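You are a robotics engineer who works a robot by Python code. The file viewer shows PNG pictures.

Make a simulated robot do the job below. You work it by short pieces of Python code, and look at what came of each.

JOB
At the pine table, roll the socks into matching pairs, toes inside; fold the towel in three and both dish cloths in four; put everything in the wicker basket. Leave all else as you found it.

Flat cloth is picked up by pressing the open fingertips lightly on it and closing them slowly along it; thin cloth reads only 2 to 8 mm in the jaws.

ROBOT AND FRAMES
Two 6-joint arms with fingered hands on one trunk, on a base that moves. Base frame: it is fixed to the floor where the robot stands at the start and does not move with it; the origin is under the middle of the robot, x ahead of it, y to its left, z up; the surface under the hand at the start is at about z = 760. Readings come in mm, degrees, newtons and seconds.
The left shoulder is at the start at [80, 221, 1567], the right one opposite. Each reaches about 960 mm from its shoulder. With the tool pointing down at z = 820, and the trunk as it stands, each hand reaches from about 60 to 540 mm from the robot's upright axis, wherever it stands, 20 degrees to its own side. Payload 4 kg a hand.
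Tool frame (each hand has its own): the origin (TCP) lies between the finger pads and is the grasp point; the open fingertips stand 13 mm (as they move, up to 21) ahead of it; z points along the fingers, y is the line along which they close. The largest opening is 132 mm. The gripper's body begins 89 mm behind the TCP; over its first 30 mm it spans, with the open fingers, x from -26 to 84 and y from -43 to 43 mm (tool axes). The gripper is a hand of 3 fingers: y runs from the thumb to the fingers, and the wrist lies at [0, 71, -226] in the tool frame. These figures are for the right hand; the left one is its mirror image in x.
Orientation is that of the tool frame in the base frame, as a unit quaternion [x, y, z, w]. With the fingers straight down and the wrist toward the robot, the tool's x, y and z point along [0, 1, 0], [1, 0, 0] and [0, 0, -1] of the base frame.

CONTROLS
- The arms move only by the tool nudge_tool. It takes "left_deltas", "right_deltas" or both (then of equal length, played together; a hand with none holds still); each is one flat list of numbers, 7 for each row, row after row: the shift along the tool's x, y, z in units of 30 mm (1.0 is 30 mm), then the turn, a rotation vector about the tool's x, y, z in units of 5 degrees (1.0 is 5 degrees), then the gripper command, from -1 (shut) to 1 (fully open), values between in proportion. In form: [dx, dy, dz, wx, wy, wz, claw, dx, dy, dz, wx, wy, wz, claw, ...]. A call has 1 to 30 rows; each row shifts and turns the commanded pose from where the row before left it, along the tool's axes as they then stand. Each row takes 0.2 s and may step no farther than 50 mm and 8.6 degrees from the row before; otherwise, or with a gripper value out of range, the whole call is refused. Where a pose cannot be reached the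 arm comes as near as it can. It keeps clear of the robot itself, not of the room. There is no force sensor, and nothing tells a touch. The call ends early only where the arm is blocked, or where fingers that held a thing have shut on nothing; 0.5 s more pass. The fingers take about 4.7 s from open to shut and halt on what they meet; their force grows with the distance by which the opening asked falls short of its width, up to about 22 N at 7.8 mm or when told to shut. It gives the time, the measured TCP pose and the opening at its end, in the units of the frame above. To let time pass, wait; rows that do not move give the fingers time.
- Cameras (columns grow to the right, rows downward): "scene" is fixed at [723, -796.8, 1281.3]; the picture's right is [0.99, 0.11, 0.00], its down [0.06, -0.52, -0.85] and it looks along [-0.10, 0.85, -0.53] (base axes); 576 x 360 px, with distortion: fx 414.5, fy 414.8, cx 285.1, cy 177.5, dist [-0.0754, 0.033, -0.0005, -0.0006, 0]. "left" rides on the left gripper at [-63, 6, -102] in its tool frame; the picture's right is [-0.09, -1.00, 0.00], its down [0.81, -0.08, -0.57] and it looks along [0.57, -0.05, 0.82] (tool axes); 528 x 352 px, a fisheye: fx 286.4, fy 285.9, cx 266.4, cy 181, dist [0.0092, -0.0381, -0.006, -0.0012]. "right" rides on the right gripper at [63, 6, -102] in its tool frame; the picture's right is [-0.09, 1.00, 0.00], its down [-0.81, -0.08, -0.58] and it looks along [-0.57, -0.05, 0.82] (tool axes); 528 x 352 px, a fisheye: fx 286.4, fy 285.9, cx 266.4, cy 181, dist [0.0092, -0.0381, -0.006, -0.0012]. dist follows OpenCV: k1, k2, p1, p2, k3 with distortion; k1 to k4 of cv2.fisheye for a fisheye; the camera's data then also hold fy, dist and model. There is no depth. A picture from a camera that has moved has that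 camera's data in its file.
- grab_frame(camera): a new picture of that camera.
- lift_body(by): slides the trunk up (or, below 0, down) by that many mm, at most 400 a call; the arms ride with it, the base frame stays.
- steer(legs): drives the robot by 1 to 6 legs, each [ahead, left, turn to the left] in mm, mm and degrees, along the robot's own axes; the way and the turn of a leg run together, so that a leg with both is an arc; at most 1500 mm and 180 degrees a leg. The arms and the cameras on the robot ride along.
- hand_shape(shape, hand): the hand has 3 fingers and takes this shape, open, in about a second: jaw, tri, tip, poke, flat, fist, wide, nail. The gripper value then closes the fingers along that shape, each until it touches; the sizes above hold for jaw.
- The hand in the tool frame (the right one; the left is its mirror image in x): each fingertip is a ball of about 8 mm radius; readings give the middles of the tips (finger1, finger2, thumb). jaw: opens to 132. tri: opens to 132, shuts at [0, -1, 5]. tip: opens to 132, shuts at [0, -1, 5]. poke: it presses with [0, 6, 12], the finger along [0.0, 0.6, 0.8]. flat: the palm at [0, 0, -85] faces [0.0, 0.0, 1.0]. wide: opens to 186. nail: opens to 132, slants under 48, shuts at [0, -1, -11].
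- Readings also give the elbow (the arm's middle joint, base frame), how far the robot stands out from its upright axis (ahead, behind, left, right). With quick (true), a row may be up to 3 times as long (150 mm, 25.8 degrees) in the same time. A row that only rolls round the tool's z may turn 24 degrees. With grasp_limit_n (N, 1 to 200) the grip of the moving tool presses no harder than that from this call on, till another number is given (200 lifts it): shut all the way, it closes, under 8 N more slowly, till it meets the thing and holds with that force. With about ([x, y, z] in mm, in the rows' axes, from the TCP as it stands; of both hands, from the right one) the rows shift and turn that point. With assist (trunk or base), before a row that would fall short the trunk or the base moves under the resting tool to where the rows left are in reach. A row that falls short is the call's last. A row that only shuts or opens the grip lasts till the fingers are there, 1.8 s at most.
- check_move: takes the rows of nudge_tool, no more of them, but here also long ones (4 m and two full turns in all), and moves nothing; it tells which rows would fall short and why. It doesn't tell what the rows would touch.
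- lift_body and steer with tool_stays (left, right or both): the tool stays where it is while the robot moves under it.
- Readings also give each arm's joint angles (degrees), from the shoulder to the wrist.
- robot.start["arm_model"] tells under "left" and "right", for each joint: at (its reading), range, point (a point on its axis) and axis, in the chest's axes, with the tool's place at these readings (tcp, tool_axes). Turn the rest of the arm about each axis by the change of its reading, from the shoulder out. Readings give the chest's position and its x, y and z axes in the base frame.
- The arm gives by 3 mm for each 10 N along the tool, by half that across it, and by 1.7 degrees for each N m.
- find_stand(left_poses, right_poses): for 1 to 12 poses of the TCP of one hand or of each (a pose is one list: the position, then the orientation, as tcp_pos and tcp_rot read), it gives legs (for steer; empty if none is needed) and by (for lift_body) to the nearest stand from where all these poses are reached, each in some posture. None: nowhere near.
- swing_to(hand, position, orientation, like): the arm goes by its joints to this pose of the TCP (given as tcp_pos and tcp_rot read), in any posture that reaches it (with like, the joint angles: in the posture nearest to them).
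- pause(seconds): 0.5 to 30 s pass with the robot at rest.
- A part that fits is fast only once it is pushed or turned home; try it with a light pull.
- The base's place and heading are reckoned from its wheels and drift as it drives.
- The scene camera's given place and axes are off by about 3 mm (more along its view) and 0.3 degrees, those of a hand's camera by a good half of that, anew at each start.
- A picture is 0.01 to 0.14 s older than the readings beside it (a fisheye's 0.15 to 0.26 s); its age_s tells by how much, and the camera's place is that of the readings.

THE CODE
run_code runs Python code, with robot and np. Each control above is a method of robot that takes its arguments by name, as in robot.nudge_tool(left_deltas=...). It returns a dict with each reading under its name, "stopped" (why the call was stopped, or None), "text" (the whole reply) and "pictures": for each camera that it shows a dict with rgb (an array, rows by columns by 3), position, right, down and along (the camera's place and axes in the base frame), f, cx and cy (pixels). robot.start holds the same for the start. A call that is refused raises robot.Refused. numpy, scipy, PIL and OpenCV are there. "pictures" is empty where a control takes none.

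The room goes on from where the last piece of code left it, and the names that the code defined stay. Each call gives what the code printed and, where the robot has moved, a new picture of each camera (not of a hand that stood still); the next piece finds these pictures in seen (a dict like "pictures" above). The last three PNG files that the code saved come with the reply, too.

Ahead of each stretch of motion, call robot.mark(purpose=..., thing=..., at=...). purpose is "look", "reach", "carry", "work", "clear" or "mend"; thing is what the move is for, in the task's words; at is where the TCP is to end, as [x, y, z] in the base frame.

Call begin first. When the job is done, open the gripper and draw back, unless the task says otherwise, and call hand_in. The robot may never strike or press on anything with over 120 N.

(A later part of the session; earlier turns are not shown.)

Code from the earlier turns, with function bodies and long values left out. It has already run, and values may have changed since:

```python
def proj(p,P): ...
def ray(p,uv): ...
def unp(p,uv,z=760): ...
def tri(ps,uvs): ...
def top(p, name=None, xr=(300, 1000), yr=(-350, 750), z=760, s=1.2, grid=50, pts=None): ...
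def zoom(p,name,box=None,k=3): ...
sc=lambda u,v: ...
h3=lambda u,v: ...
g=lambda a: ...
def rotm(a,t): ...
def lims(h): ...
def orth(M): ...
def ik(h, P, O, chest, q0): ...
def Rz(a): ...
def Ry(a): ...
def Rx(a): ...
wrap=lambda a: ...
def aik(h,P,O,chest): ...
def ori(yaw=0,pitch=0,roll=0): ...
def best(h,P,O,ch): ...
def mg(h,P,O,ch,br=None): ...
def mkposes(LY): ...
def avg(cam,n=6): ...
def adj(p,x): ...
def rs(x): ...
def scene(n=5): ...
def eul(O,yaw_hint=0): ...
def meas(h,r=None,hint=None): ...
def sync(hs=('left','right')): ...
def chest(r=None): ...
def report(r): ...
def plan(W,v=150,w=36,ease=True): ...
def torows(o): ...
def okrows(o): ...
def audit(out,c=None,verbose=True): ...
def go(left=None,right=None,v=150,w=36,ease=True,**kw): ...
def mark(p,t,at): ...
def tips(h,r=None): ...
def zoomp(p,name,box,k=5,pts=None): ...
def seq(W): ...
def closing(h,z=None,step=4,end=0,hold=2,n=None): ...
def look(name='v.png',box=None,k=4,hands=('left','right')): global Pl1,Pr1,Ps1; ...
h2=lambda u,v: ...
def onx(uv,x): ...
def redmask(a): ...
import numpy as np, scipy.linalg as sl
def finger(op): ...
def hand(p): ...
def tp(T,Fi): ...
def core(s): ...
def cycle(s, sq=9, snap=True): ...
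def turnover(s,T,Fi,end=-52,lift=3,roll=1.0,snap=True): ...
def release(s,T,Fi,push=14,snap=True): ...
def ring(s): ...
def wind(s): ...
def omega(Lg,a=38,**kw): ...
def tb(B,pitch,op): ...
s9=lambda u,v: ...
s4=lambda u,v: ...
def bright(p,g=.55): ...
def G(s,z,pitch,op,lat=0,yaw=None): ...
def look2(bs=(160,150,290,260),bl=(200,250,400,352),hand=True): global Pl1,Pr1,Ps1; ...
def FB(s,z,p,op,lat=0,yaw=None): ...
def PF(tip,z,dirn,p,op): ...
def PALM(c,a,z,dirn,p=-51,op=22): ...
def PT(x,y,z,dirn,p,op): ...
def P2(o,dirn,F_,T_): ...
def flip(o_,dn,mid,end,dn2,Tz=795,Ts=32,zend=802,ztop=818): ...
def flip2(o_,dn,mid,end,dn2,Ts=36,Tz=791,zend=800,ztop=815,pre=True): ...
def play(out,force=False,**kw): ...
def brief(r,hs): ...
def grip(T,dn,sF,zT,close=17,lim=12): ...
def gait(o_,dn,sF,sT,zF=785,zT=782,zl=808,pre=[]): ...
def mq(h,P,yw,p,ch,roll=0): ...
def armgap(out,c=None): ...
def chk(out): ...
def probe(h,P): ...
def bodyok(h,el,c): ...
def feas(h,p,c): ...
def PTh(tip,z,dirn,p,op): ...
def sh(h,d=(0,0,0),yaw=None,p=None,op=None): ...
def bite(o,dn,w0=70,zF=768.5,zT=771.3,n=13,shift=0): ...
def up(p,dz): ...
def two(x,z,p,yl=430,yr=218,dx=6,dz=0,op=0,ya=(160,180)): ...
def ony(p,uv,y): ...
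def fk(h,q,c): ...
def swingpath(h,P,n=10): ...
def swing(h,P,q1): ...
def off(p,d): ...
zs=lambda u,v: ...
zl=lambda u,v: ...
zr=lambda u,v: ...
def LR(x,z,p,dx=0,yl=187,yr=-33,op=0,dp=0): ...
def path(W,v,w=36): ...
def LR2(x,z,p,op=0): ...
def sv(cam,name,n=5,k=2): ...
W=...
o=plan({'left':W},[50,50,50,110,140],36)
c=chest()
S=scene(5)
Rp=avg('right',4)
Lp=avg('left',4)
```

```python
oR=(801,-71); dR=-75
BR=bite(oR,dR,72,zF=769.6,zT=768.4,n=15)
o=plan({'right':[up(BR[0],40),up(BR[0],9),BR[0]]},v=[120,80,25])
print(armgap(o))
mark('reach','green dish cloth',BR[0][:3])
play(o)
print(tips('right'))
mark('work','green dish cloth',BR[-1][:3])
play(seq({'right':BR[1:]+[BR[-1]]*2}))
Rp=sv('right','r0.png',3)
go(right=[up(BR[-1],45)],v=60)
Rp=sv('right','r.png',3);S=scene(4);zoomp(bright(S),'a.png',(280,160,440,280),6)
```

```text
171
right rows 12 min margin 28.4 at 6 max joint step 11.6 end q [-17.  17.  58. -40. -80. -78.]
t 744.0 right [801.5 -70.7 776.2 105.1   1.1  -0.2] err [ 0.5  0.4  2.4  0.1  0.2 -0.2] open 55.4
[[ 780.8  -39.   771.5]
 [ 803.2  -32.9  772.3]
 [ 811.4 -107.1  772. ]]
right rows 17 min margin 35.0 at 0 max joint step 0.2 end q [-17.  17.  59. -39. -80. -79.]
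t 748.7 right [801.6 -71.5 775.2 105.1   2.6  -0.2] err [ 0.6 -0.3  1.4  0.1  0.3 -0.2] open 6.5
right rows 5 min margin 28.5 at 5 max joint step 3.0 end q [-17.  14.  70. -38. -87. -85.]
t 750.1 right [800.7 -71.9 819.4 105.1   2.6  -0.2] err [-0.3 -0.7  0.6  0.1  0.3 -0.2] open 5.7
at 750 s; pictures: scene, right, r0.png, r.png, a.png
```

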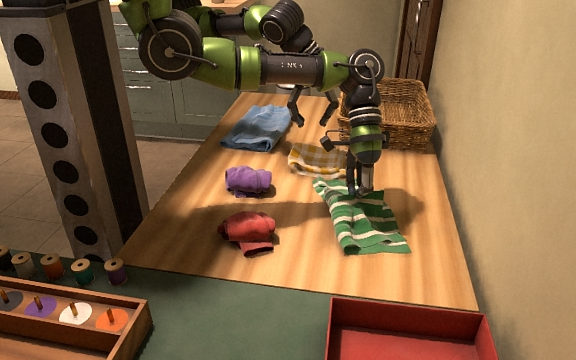

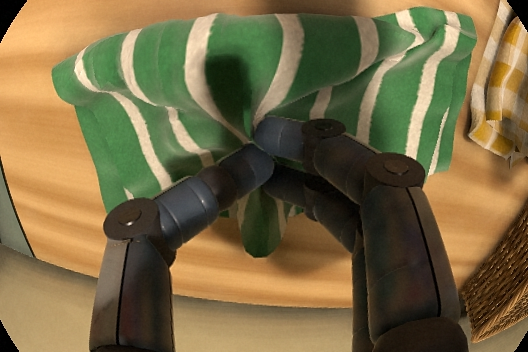

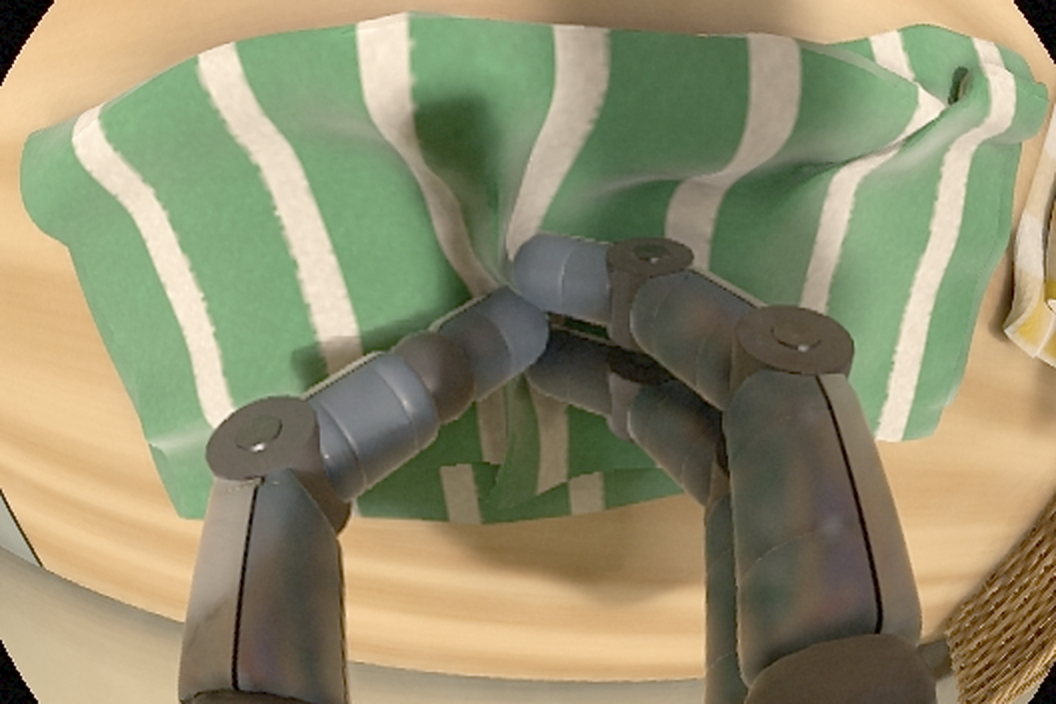

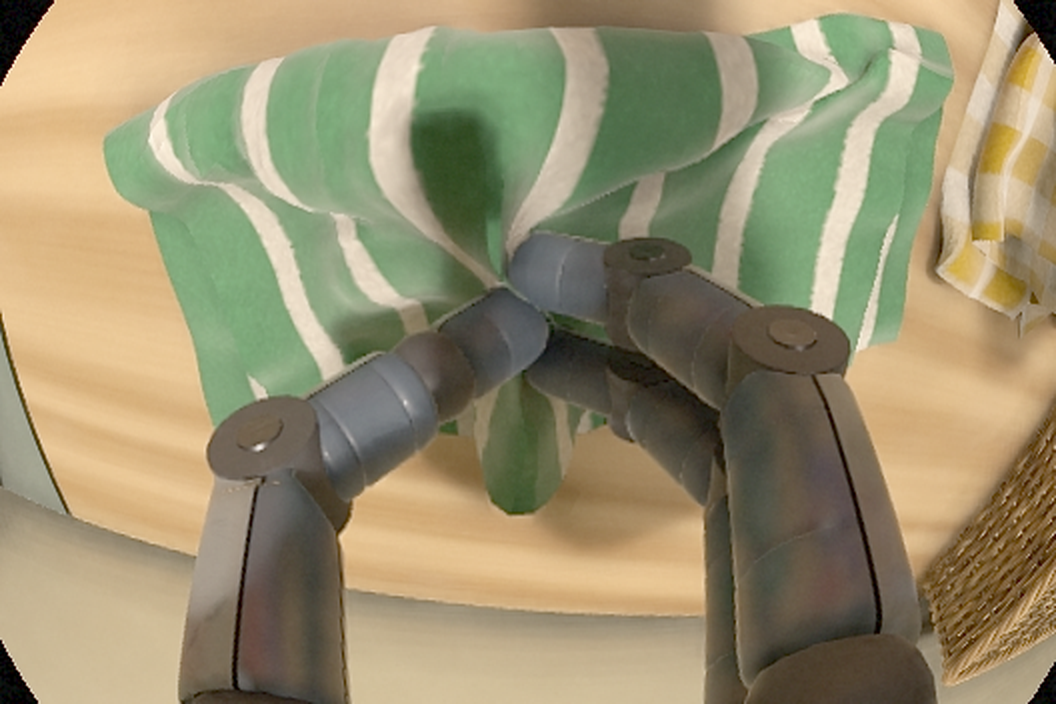

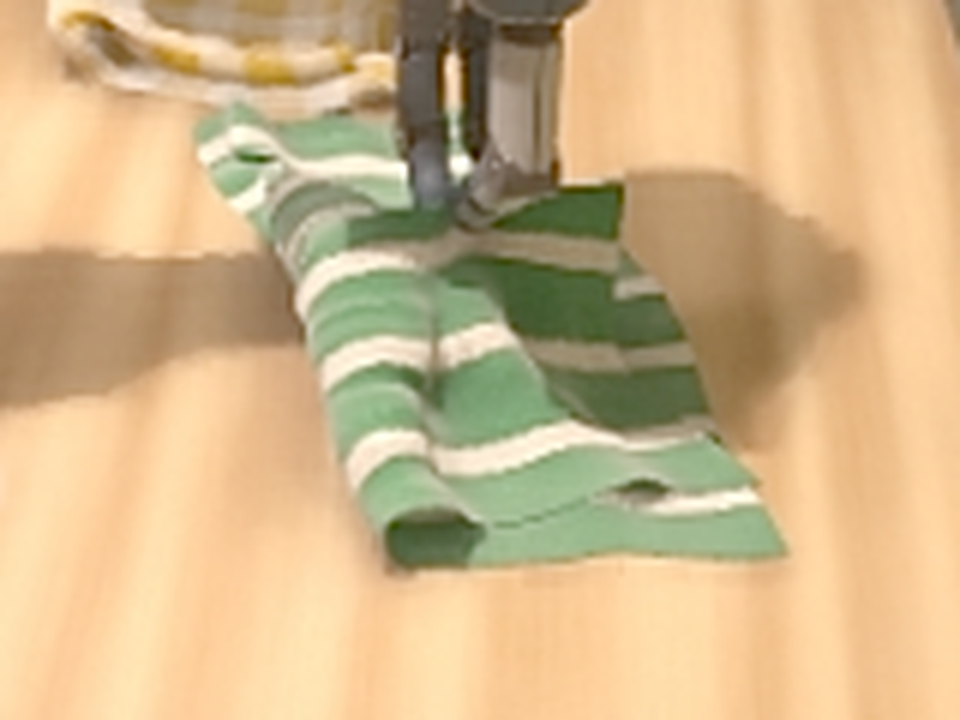

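```python
mark('mend','green dish cloth',BR[0][:3])
B2=bite(oR,dR,72,zF=770.8,zT=770.0,n=11)[::-1]
go(right=[B2[0]],v=60)
B3=[P2(oR,dR,(-w/2,771.2+(w-72)/30),(w/2,770.6+(w-72)/30)) for w in np.arange(77,113,5)]
play(seq({'right':B2[1:]+B3}))
print(tips('right'))
Rp=sv('right','r.png',3);S=scene(4);zoomp(bright(S),'a.png',(280,160,440,280),6)
Lp=avg('left',4);top(bright(Lp),'l.png',(660,980),(-260,100),z=763,s=2.6,grid=20)
```

```text
right rows 5 min margin 28.5 at 0 max joint step 3.0 end q [-17.  17.  59. -39. -80. -79.]
t 751.7 right [801.1 -71.  776.4 105.1   1.6  -0.3] err [ 0.1  0.1  1.2  0.1  0.  -0.3] open 5.7
right rows 19 min margin 34.3 at 19 max joint step 0.2 end q [-18.  17.  59. -40. -81. -78.]
t 756.3 right [801.3 -71.4 778.  105.1   0.7   0. ] err [ 0.3 -0.4  1.   0.1  0.4  0. ] open 96.7
[[ 775.6  -20.9  773. ]
 [ 798.6  -15.4  772.8]
 [ 816.  -126.2  772.3]]
at 757 s; pictures: scene, right, r.png, a.png, l.png
```

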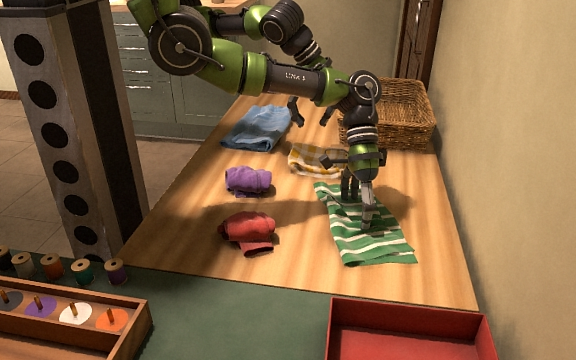

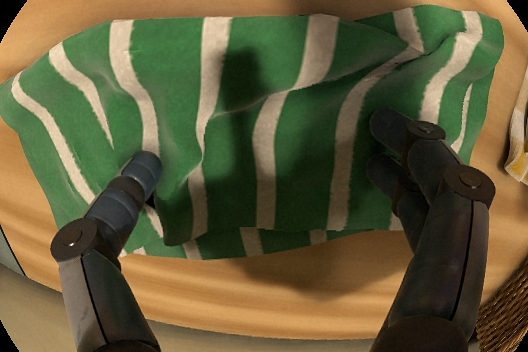

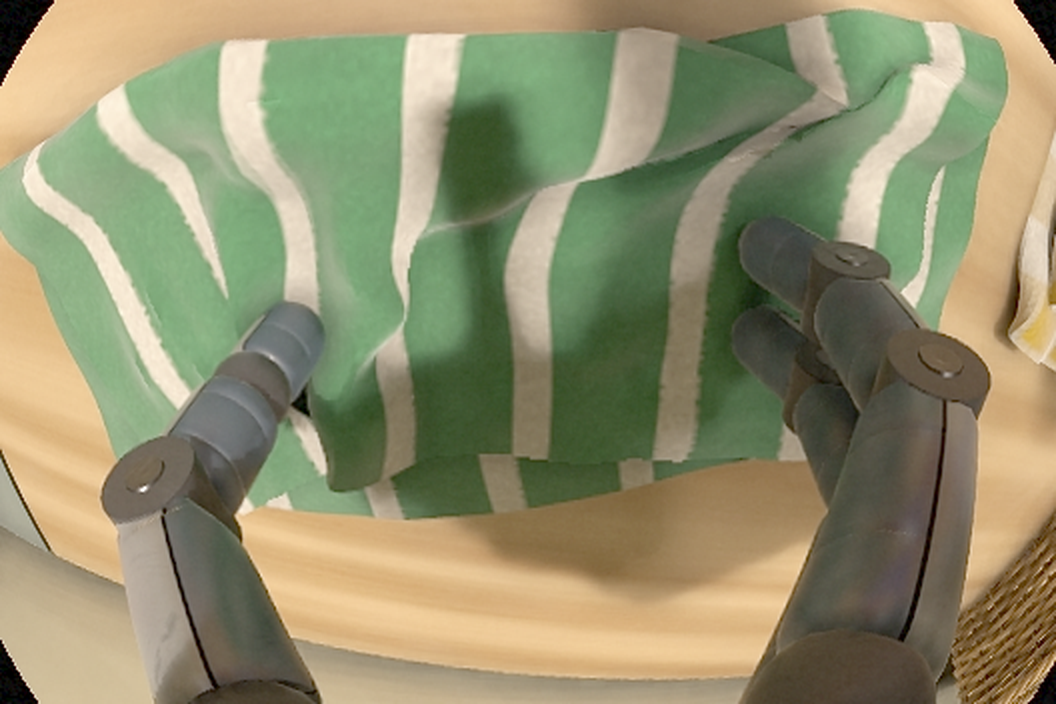

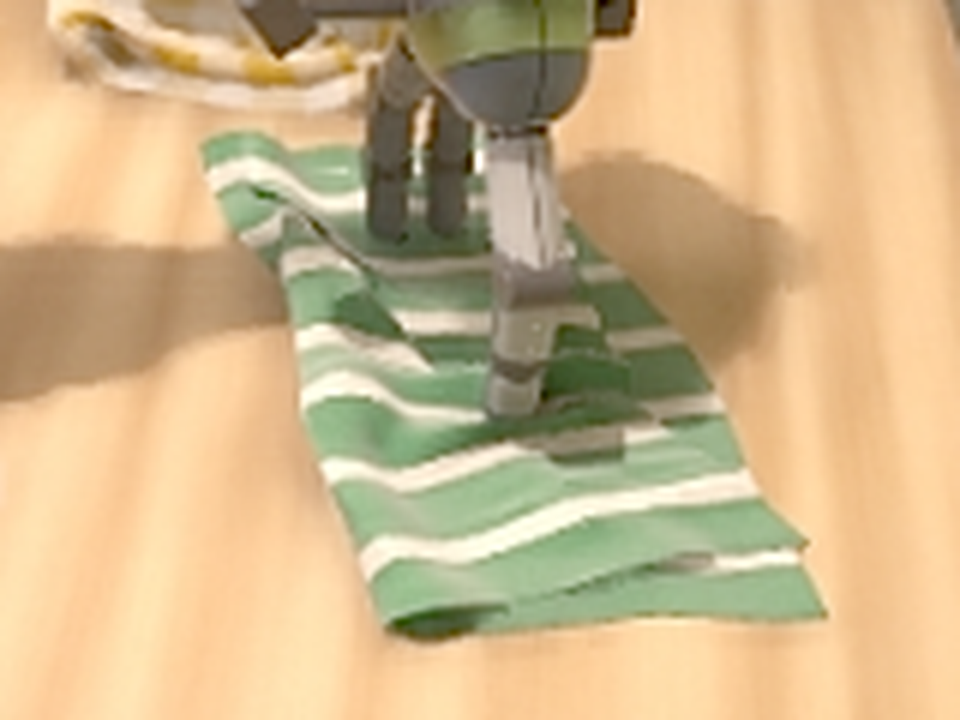

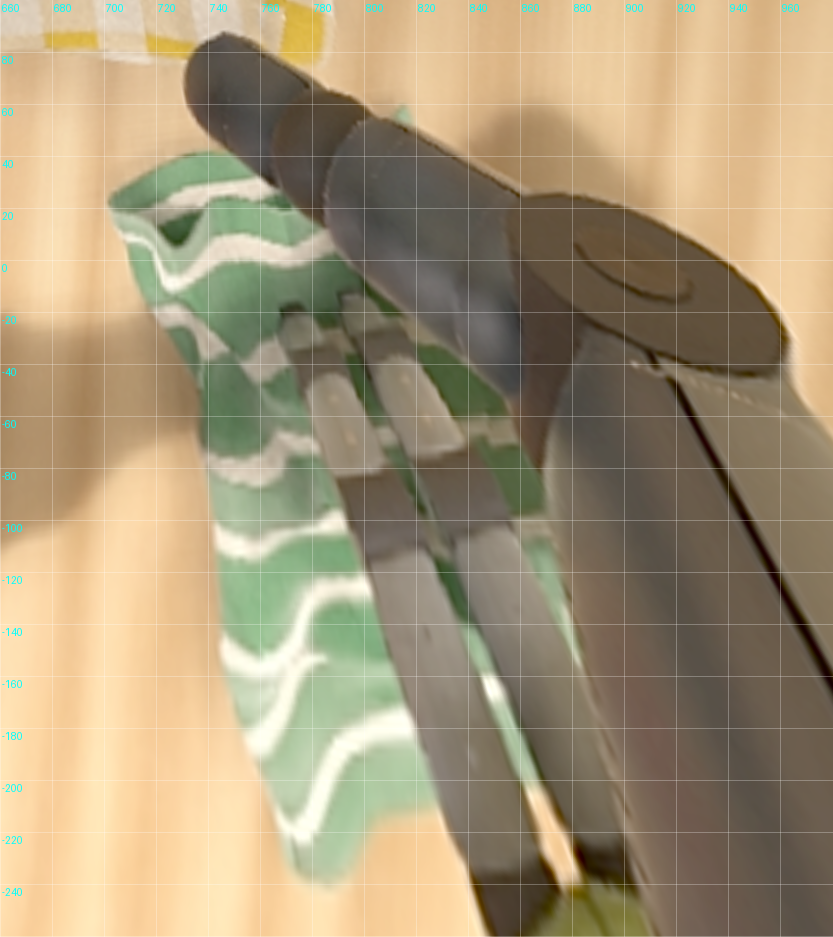

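```python
W=[(803,-78,808,104,0,0,92),(826,-165,835,102,0,0,62),(832,-185,832,102,0,0,56)]
mark('reach','green dish cloth',W[-1][:3])
go(right=W,v=[80,110,60])
Rp=sv('right','r0.png',4);S=scene(4)
top(bright(Rp),'r.png',(680,960),(-270,90),z=763,s=2.8,grid=20)
top(bright(S),'a.png',(680,960),(-270,90),z=763,s=2.8,grid=20)
```

```text
right rows 11 min margin 28.7 at 4 max joint step 3.9 end q [ -3.  16.  69. -40. -81. -93.]
t 759.2 right [ 832.  -186.1  833.1  102.1    0.5   -0. ] err [ 0.  -1.1  1.1  0.1  0.5 -0. ] open 55.9
at 759 s; pictures: scene, right, r0.png, r.png, a.png
```

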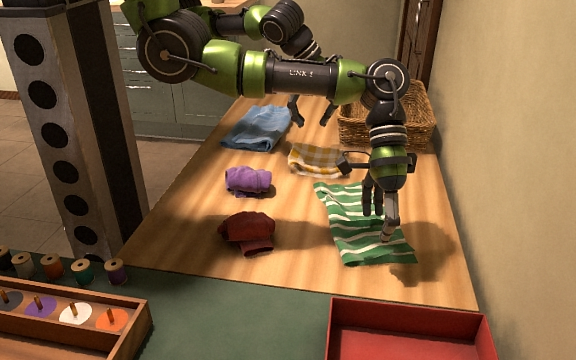

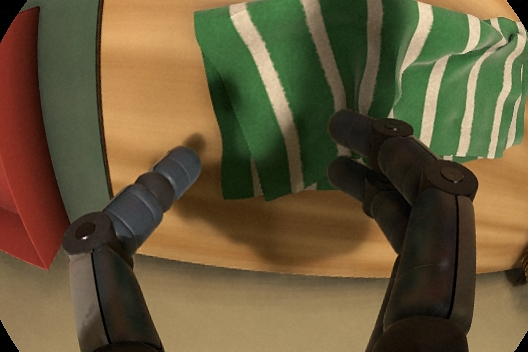

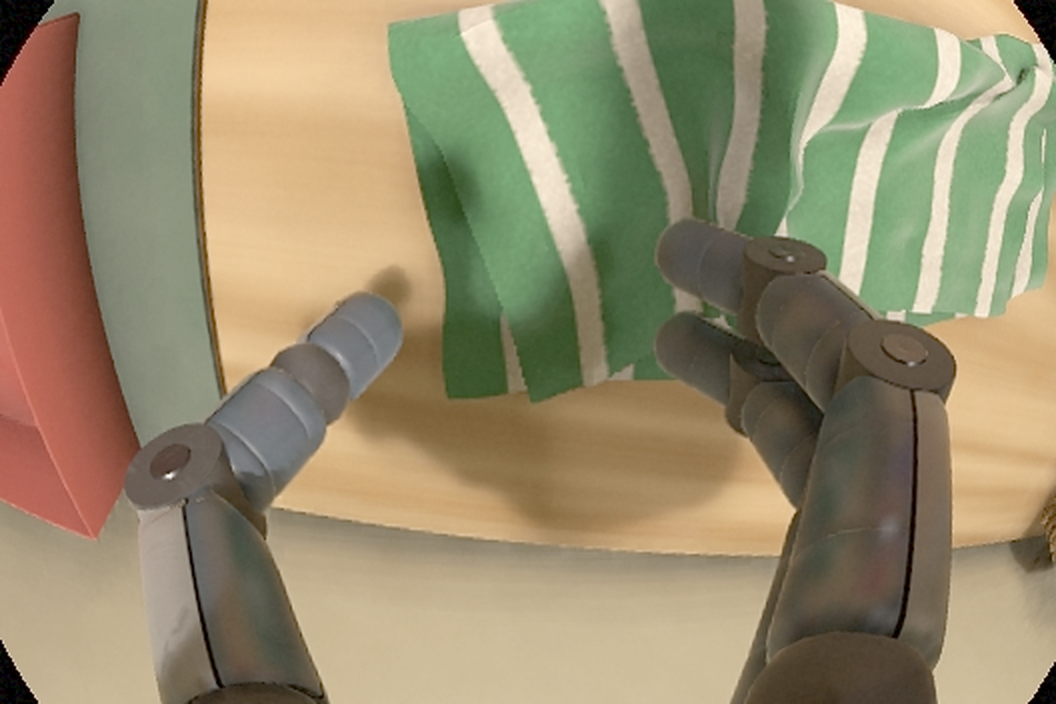

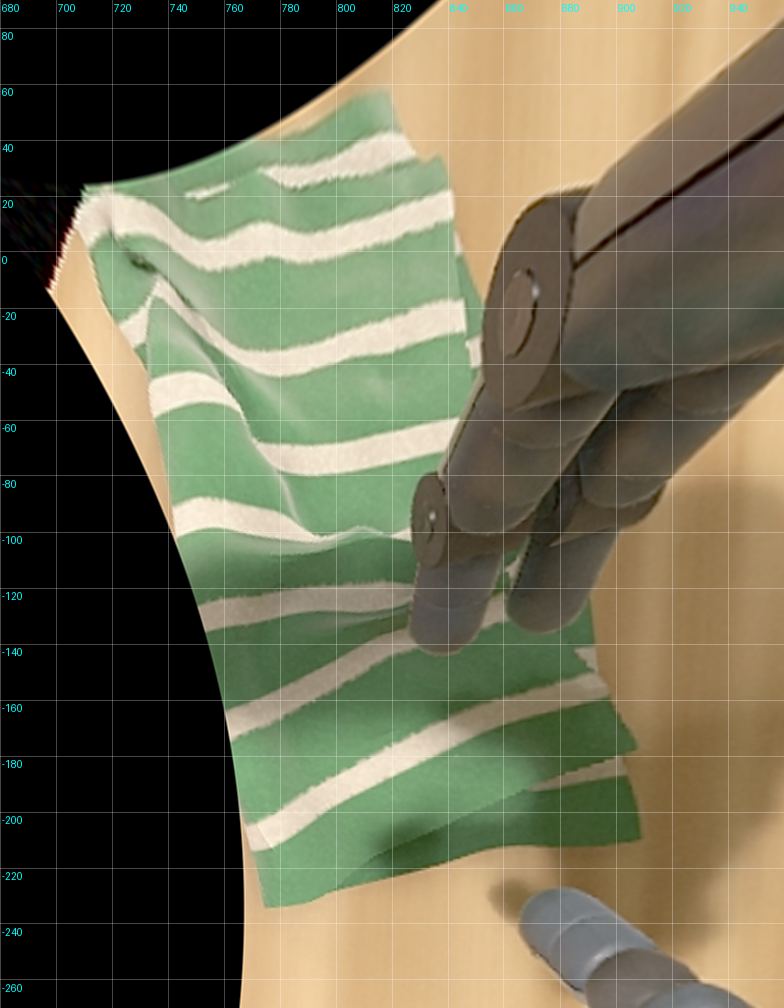

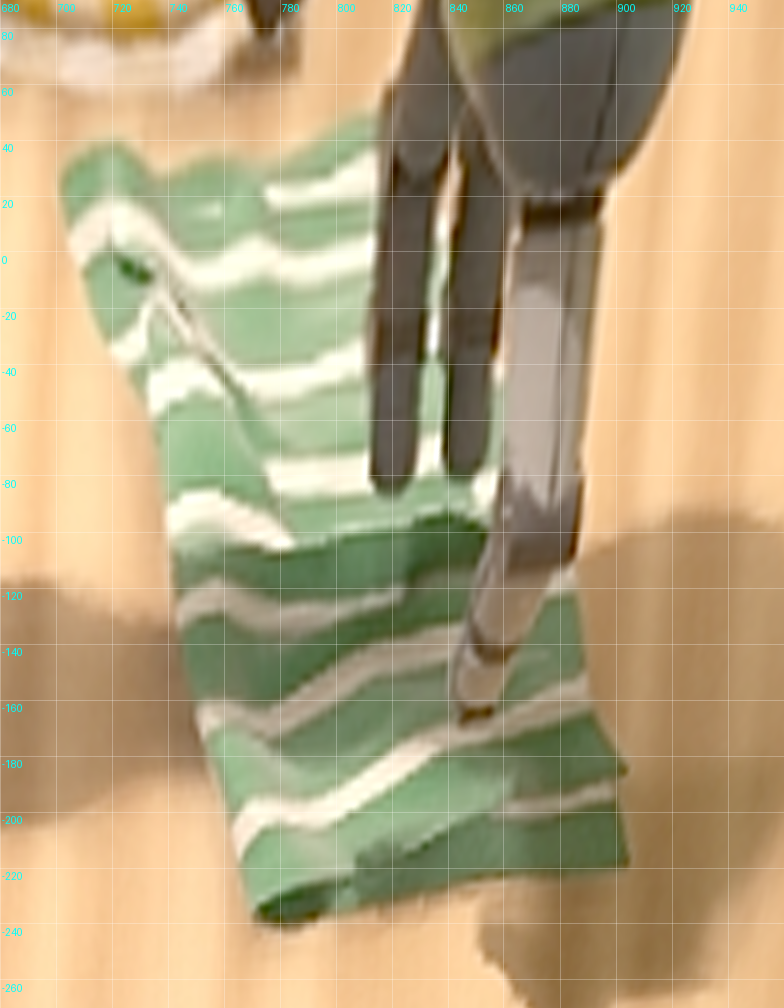

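```python
oE=(844,-211); dE=-78
def pinch(o,dn,sF0,sF1,sT0,zF,zT,n=15):
    out=[]
    for t in np.linspace(0,1,n+1):
        sF=sF0+(sF1-sF0)*t; sT=sT0+(sF1+16-sT0)*t; w=sT-sF
        dz=(zT-zF)*min(1,w/45); zm=(zT+zF)/2
        q=list(P2(o,dn,(sF,zm-dz/2),(sT,zm+dz/2)))
        if t==1:q[6]=0
        out.append(tuple(q))
    return out
BR=pinch(oE,dE,-78,-61,0,769.9,768.4)
mark('reach','green dish cloth',BR[0][:3])
go(right=[up(BR[0],10),BR[0]],v=[80,25])
print(tips('right'))
Rp=sv('right','r0.png',3)
mark('work','green dish cloth',BR[-1][:3])
play(seq({'right':BR[1:]+[BR[-1]]*2}))
Rp=sv('right','r.png',3);S=scene(4);zoomp(bright(S),'a.png',(280,160,440,280),6)
```

```text
right rows 7 min margin 34.0 at 0 max joint step 4.3 end q [ -4.  20.  53. -41. -72. -85.]
t 760.9 right [ 836.8 -173.4  775.4  102.1    1.4   -0.1] err [ 0.9 -0.5  1.5  0.1  0.3 -0.1] open 61.4
[[ 816.6 -137.8  771.9]
 [ 840.4 -132.1  771.1]
 [ 845.6 -212.2  770.6]]
right rows 17 min margin 40.8 at 0 max joint step 0.2 end q [ -6.  20.  54. -40. -73. -84.]
t 765.2 right [ 833.9 -160.4  775.6  102.1    2.3   -0.1] err [ 0.9 -1.1  1.7  0.1  0.4 -0.1] open 11.2
at 765 s; pictures: scene, right, r0.png, r.png, a.png
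```

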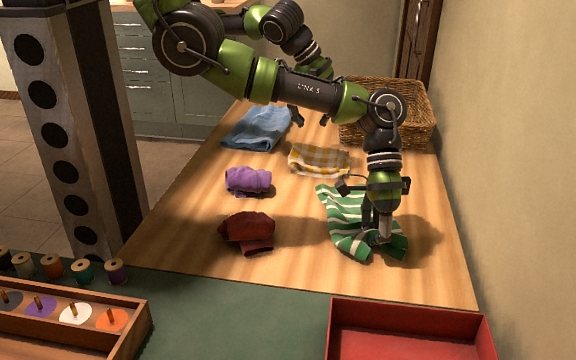

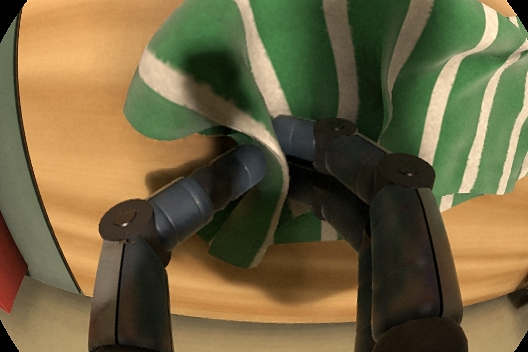

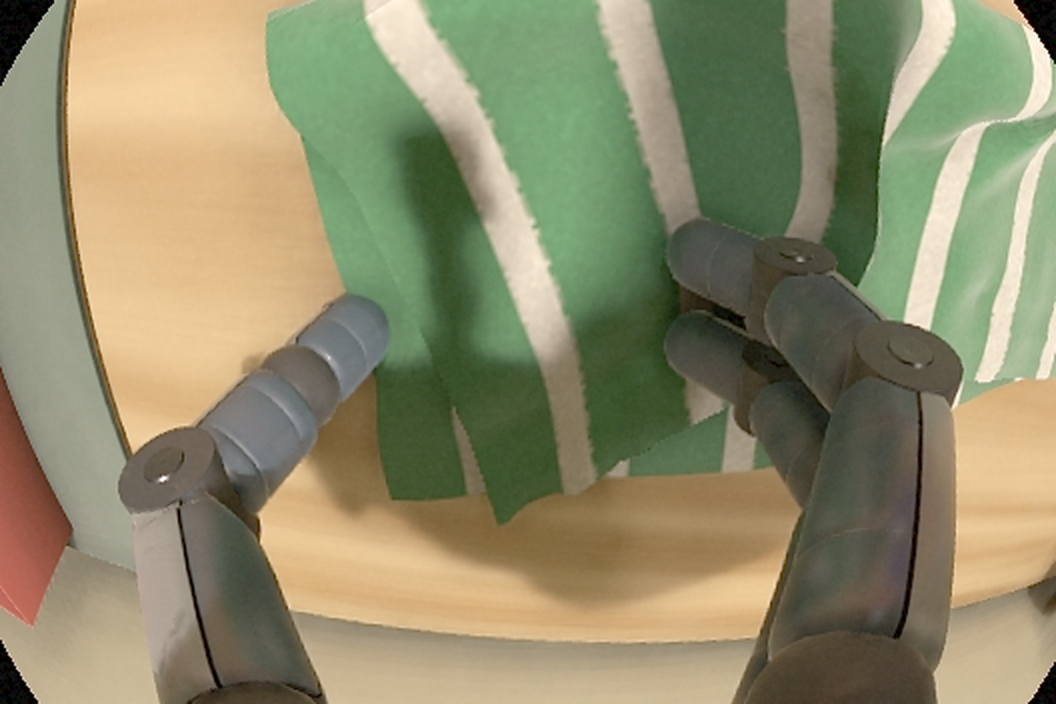

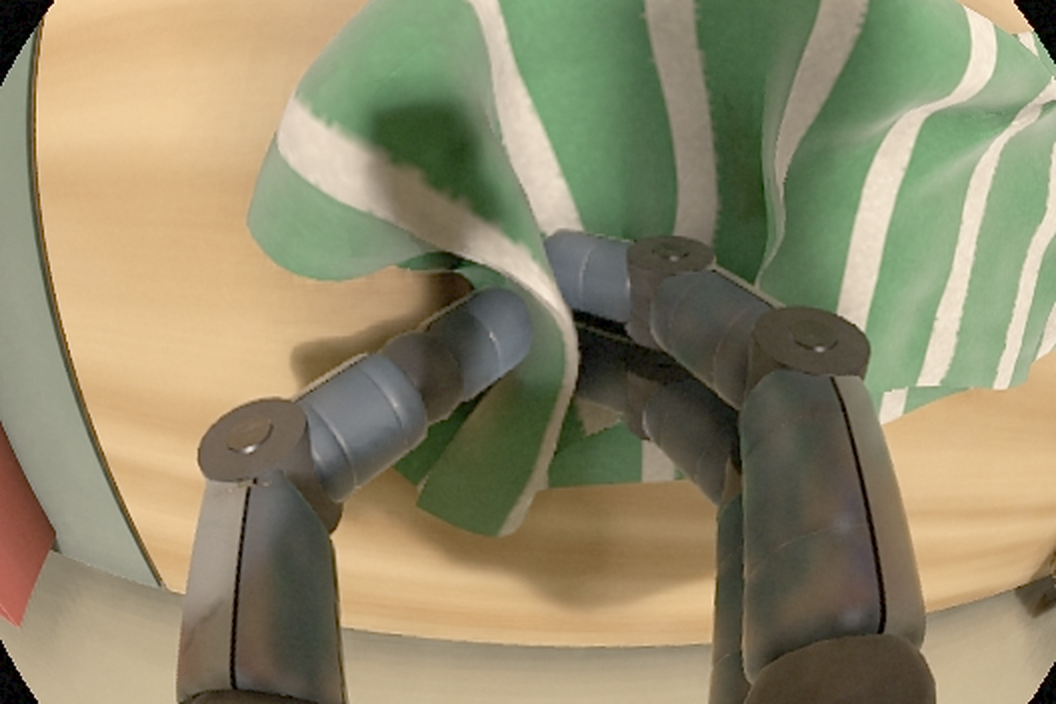

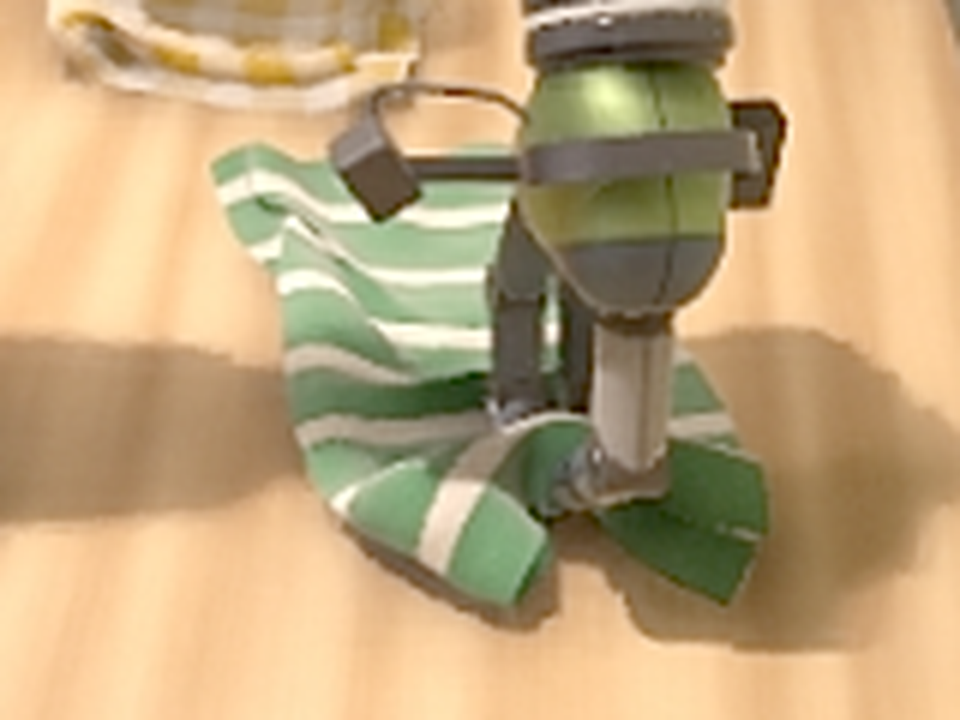

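```python
W=[(829,-140,810,102,2,0,0),(818,-95,845,103,0,0,0),(802,-45,838,104,-6,0,0)]
o=plan({'right':W},[60,70,70]); print(armgap(o))
mark('work','green dish cloth',W[-1][:3])
play(o)
Rp=sv('right','r.png',3);S=scene(4);zoomp(bright(S),'a.png',(280,150,440,270),6);Lp=sv('left','l.png',3)
```

```text
135
right rows 13 min margin 21.8 at 13 max joint step 3.1 end q [-23.  16.  68. -45. -93. -79.]
t 768.2 right [803.1 -45.6 839.7 104.1  -5.8  -0.4] err [ 1.1 -0.6  1.7  0.1  0.2 -0.4] open 10.9
at 768 s; pictures: scene, right, r.png, a.png, l.png
```

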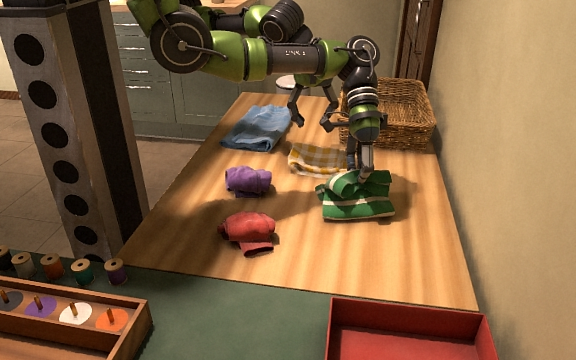

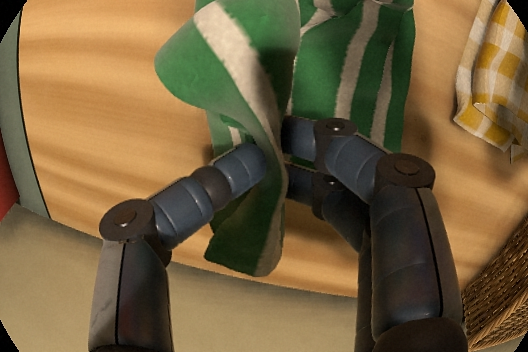

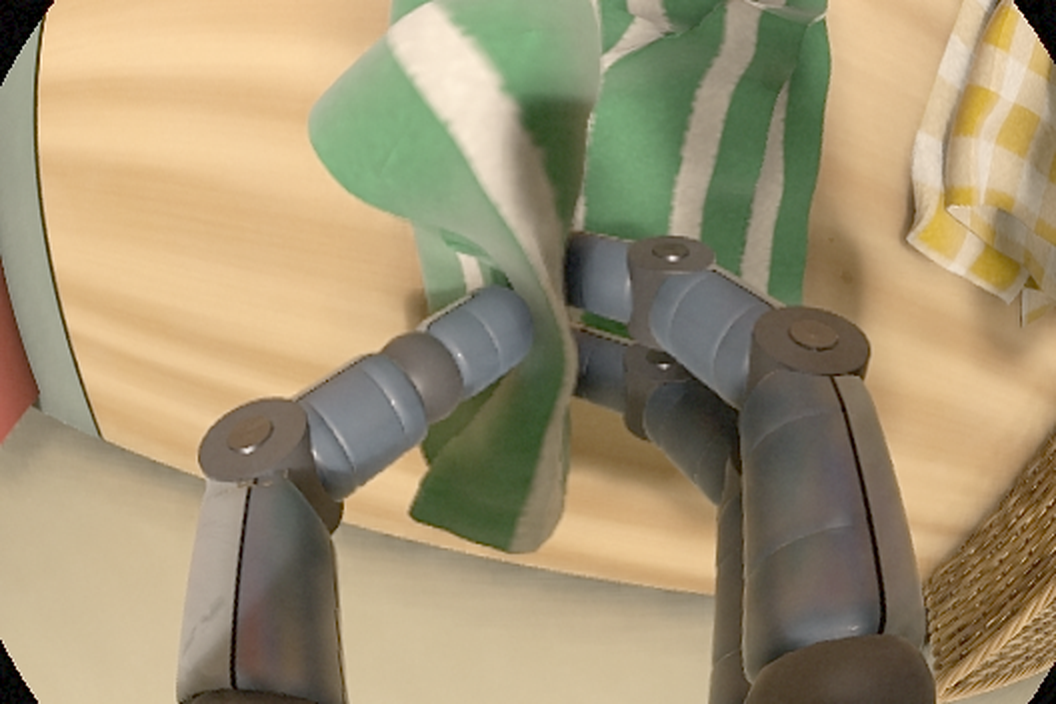

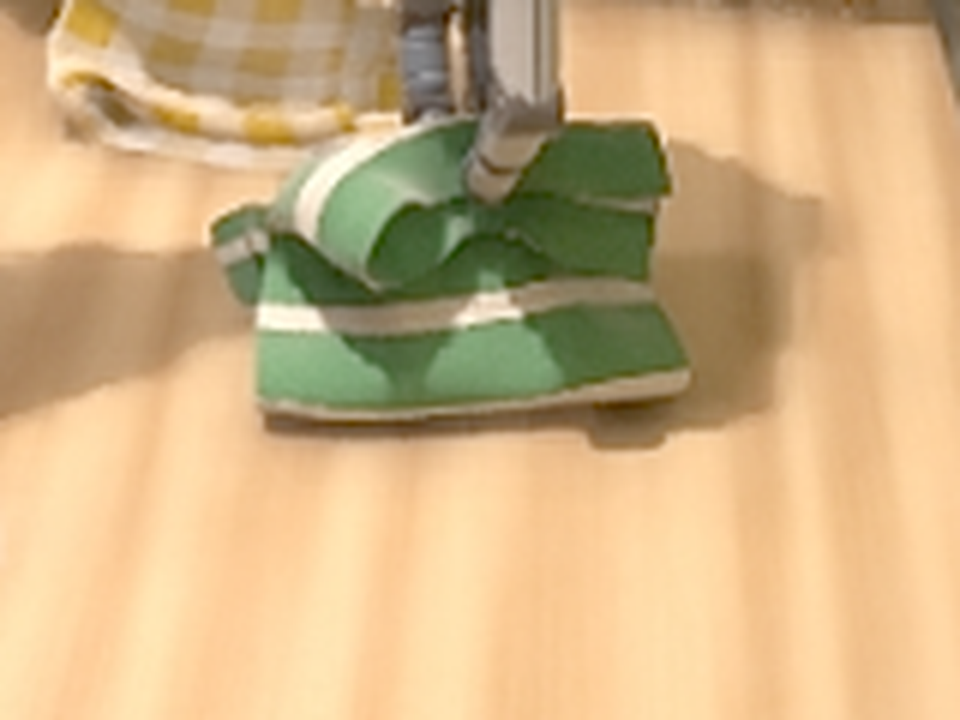

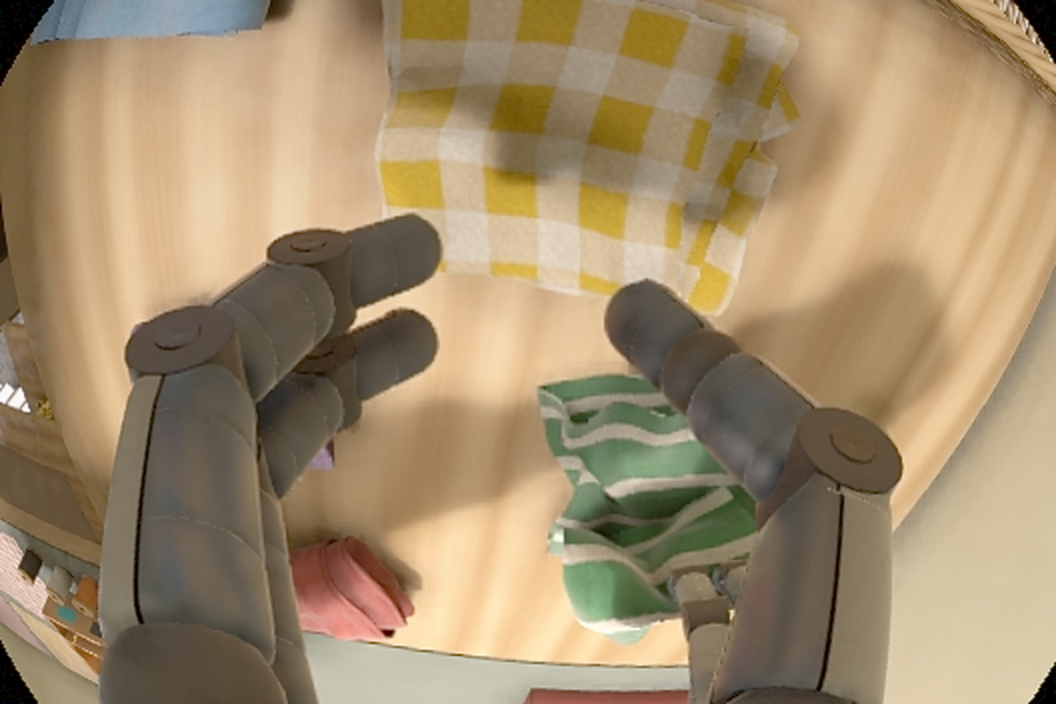

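```python
print(unp(S,(324,219.5),765),unp(S,(395,216),770))
wr=[(788,-15,818,105,-16,0,0),(779,8,792,105,-24,0,0)]
wl=[(665,215,898,-178,0,0,36),(640,300,900,-180,0,0,36)]
o=plan({'right':wr,'left':wl},[130,130]); print(armgap(o),len(o['right']))
o=plan({'right':wr,'left':wl},[110,110]);
mark('work','green dish cloth',wr[-1][:3])
play(o)
Rp=sv('right','r.png',3);S=scene(4);zoomp(bright(S),'a.png',(280,150,440,270),6)
```

```text
[[ 731.2 -110.8  765. ]] [[877.5 -90.  770. ]]
135 9
right rows 10 min margin 18.4 at 10 max joint step 6.9 end q [-37.  30.  30. -57. -95. -54.]
left rows 10 min margin -6.4 at 9 max joint step 356.8 end q [  1. -23. 121.   1. -58. 178.]
Traceback (most recent call last):
  File "code269", line 7, in <module>
    play(o)
    ~~~~^^^
  File "code122", line 3, in play
    if m<0.5 and not force: raise RuntimeError('margin %s'%m)
                            ^^^^^^^^^^^^^^^^^^^^^^^^^^^^^^^^^
RuntimeError: margin -6.42357719067644
at 768 s; pictures: none, as the robot has not moved
```

```python
wl=[(672,215,898,-168,0,0,36),(655,300,900,-160,0,0,36)]
o=plan({'right':wr,'left':wl},[110,110]); print(armgap(o))
play(o)
Rp=sv('right','r.png',3);S=scene(4);zoomp(bright(S),'a.png',(280,150,440,270),6)
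```

```text
135
right rows 9 min margin 18.4 at 9 max joint step 7.5 end q [-37.  30.  30. -57. -95. -54.]
left rows 9 min margin 19.1 at 9 max joint step 4.1 end q [  -5.  -20.  119.  -17.  -63. -153.]
t 771.3 right [779.2   7.6 793.9 105.  -23.5  -0.3] err [ 0.2 -0.4  1.9 -0.   0.5 -0.3] open 10.9
t 771.3 left [ 655.5  299.6  900.2 -159.9    0.1   -0.1] err [ 0.5 -0.4  0.2  0.1  0.1 -0.1] open 33.5
at 771 s; pictures: scene, right, left, r.png, a.png
```

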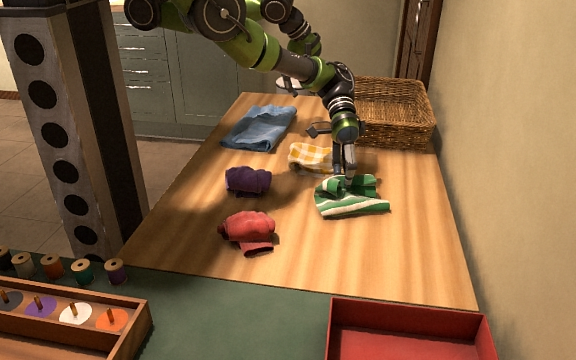

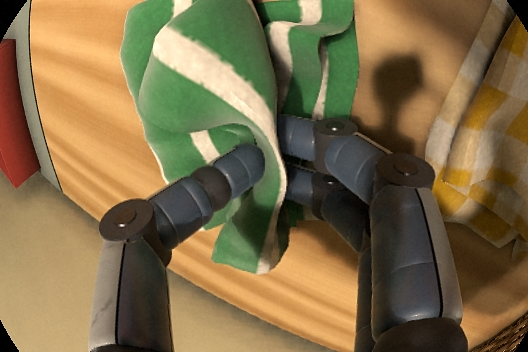

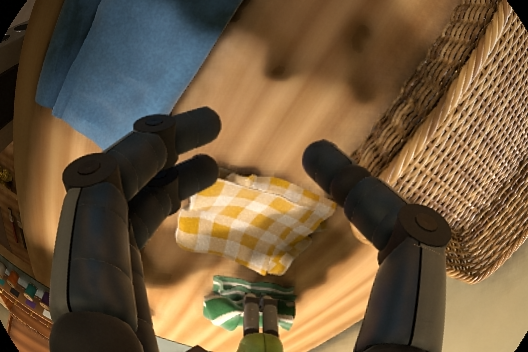

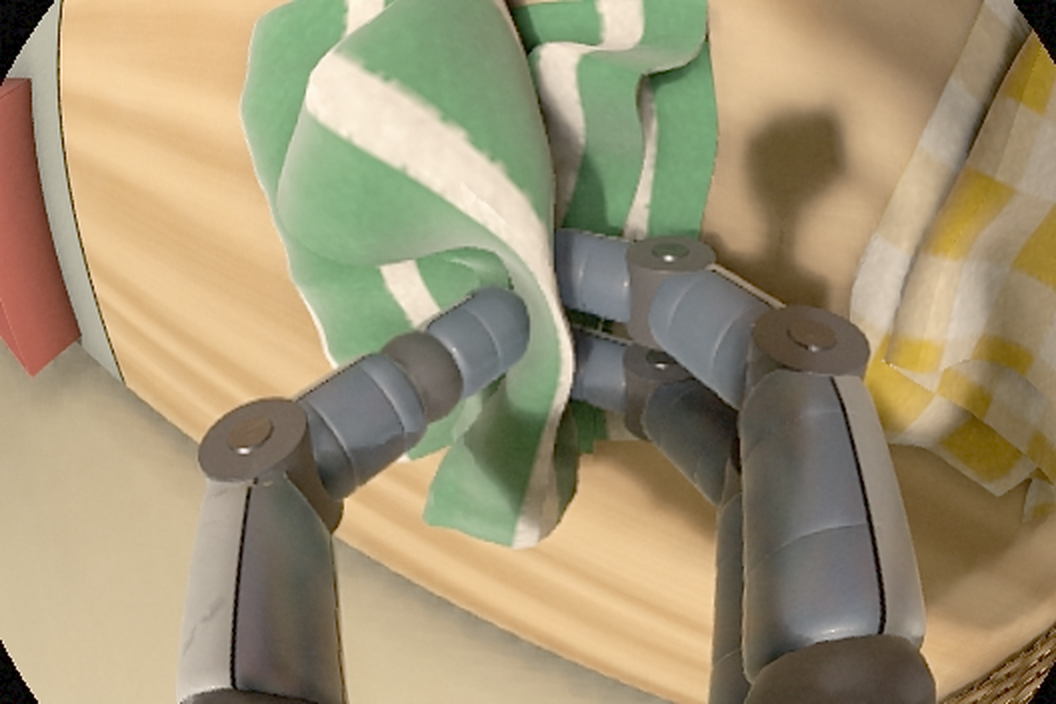

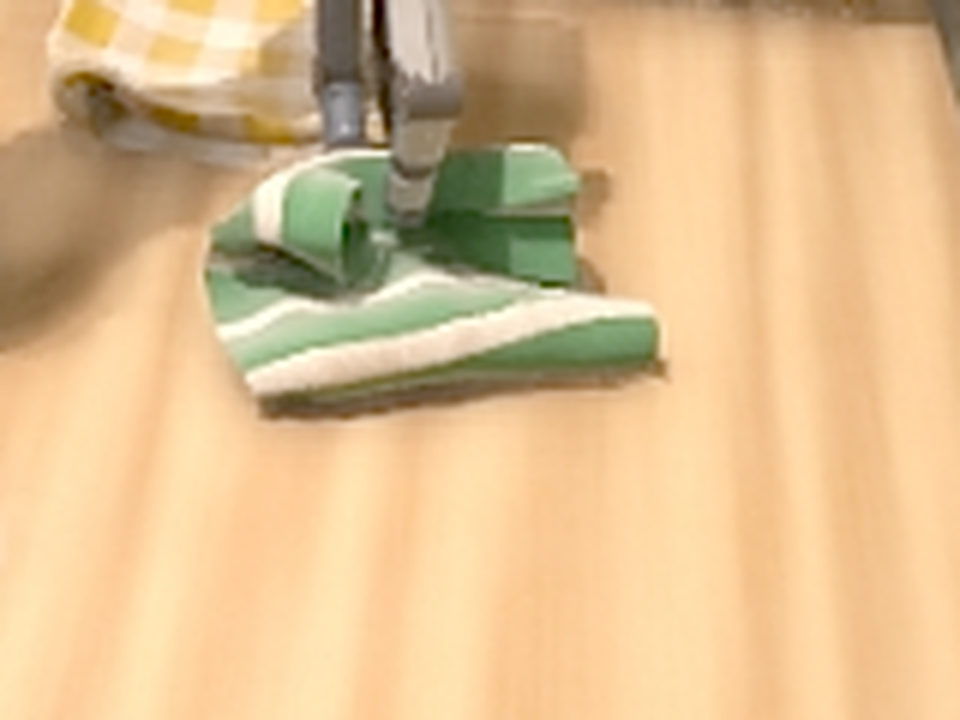

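```python
W=[(777,14,799,105,-14,0,24),(775,22,812,105,-6,0,42),(780,10,860,110,0,0,50)]
mark('clear','green dish cloth',W[-1][:3])
go(right=W[:2],v=40)
Rp=sv('right','r.png',3);S=scene(4);zoomp(bright(S),'a.png',(280,150,440,270),6)
```

```text
right rows 10 min margin 18.6 at 0 max joint step 4.4 end q [-32.  19.  60. -44. -94. -70.]
t 773.7 right [775.7  21.7 814.1 105.1  -5.8  -0.5] err [ 0.7 -0.3  2.1  0.1  0.2 -0.5] open 41.1
at 774 s; pictures: scene, right, r.png, a.png
```

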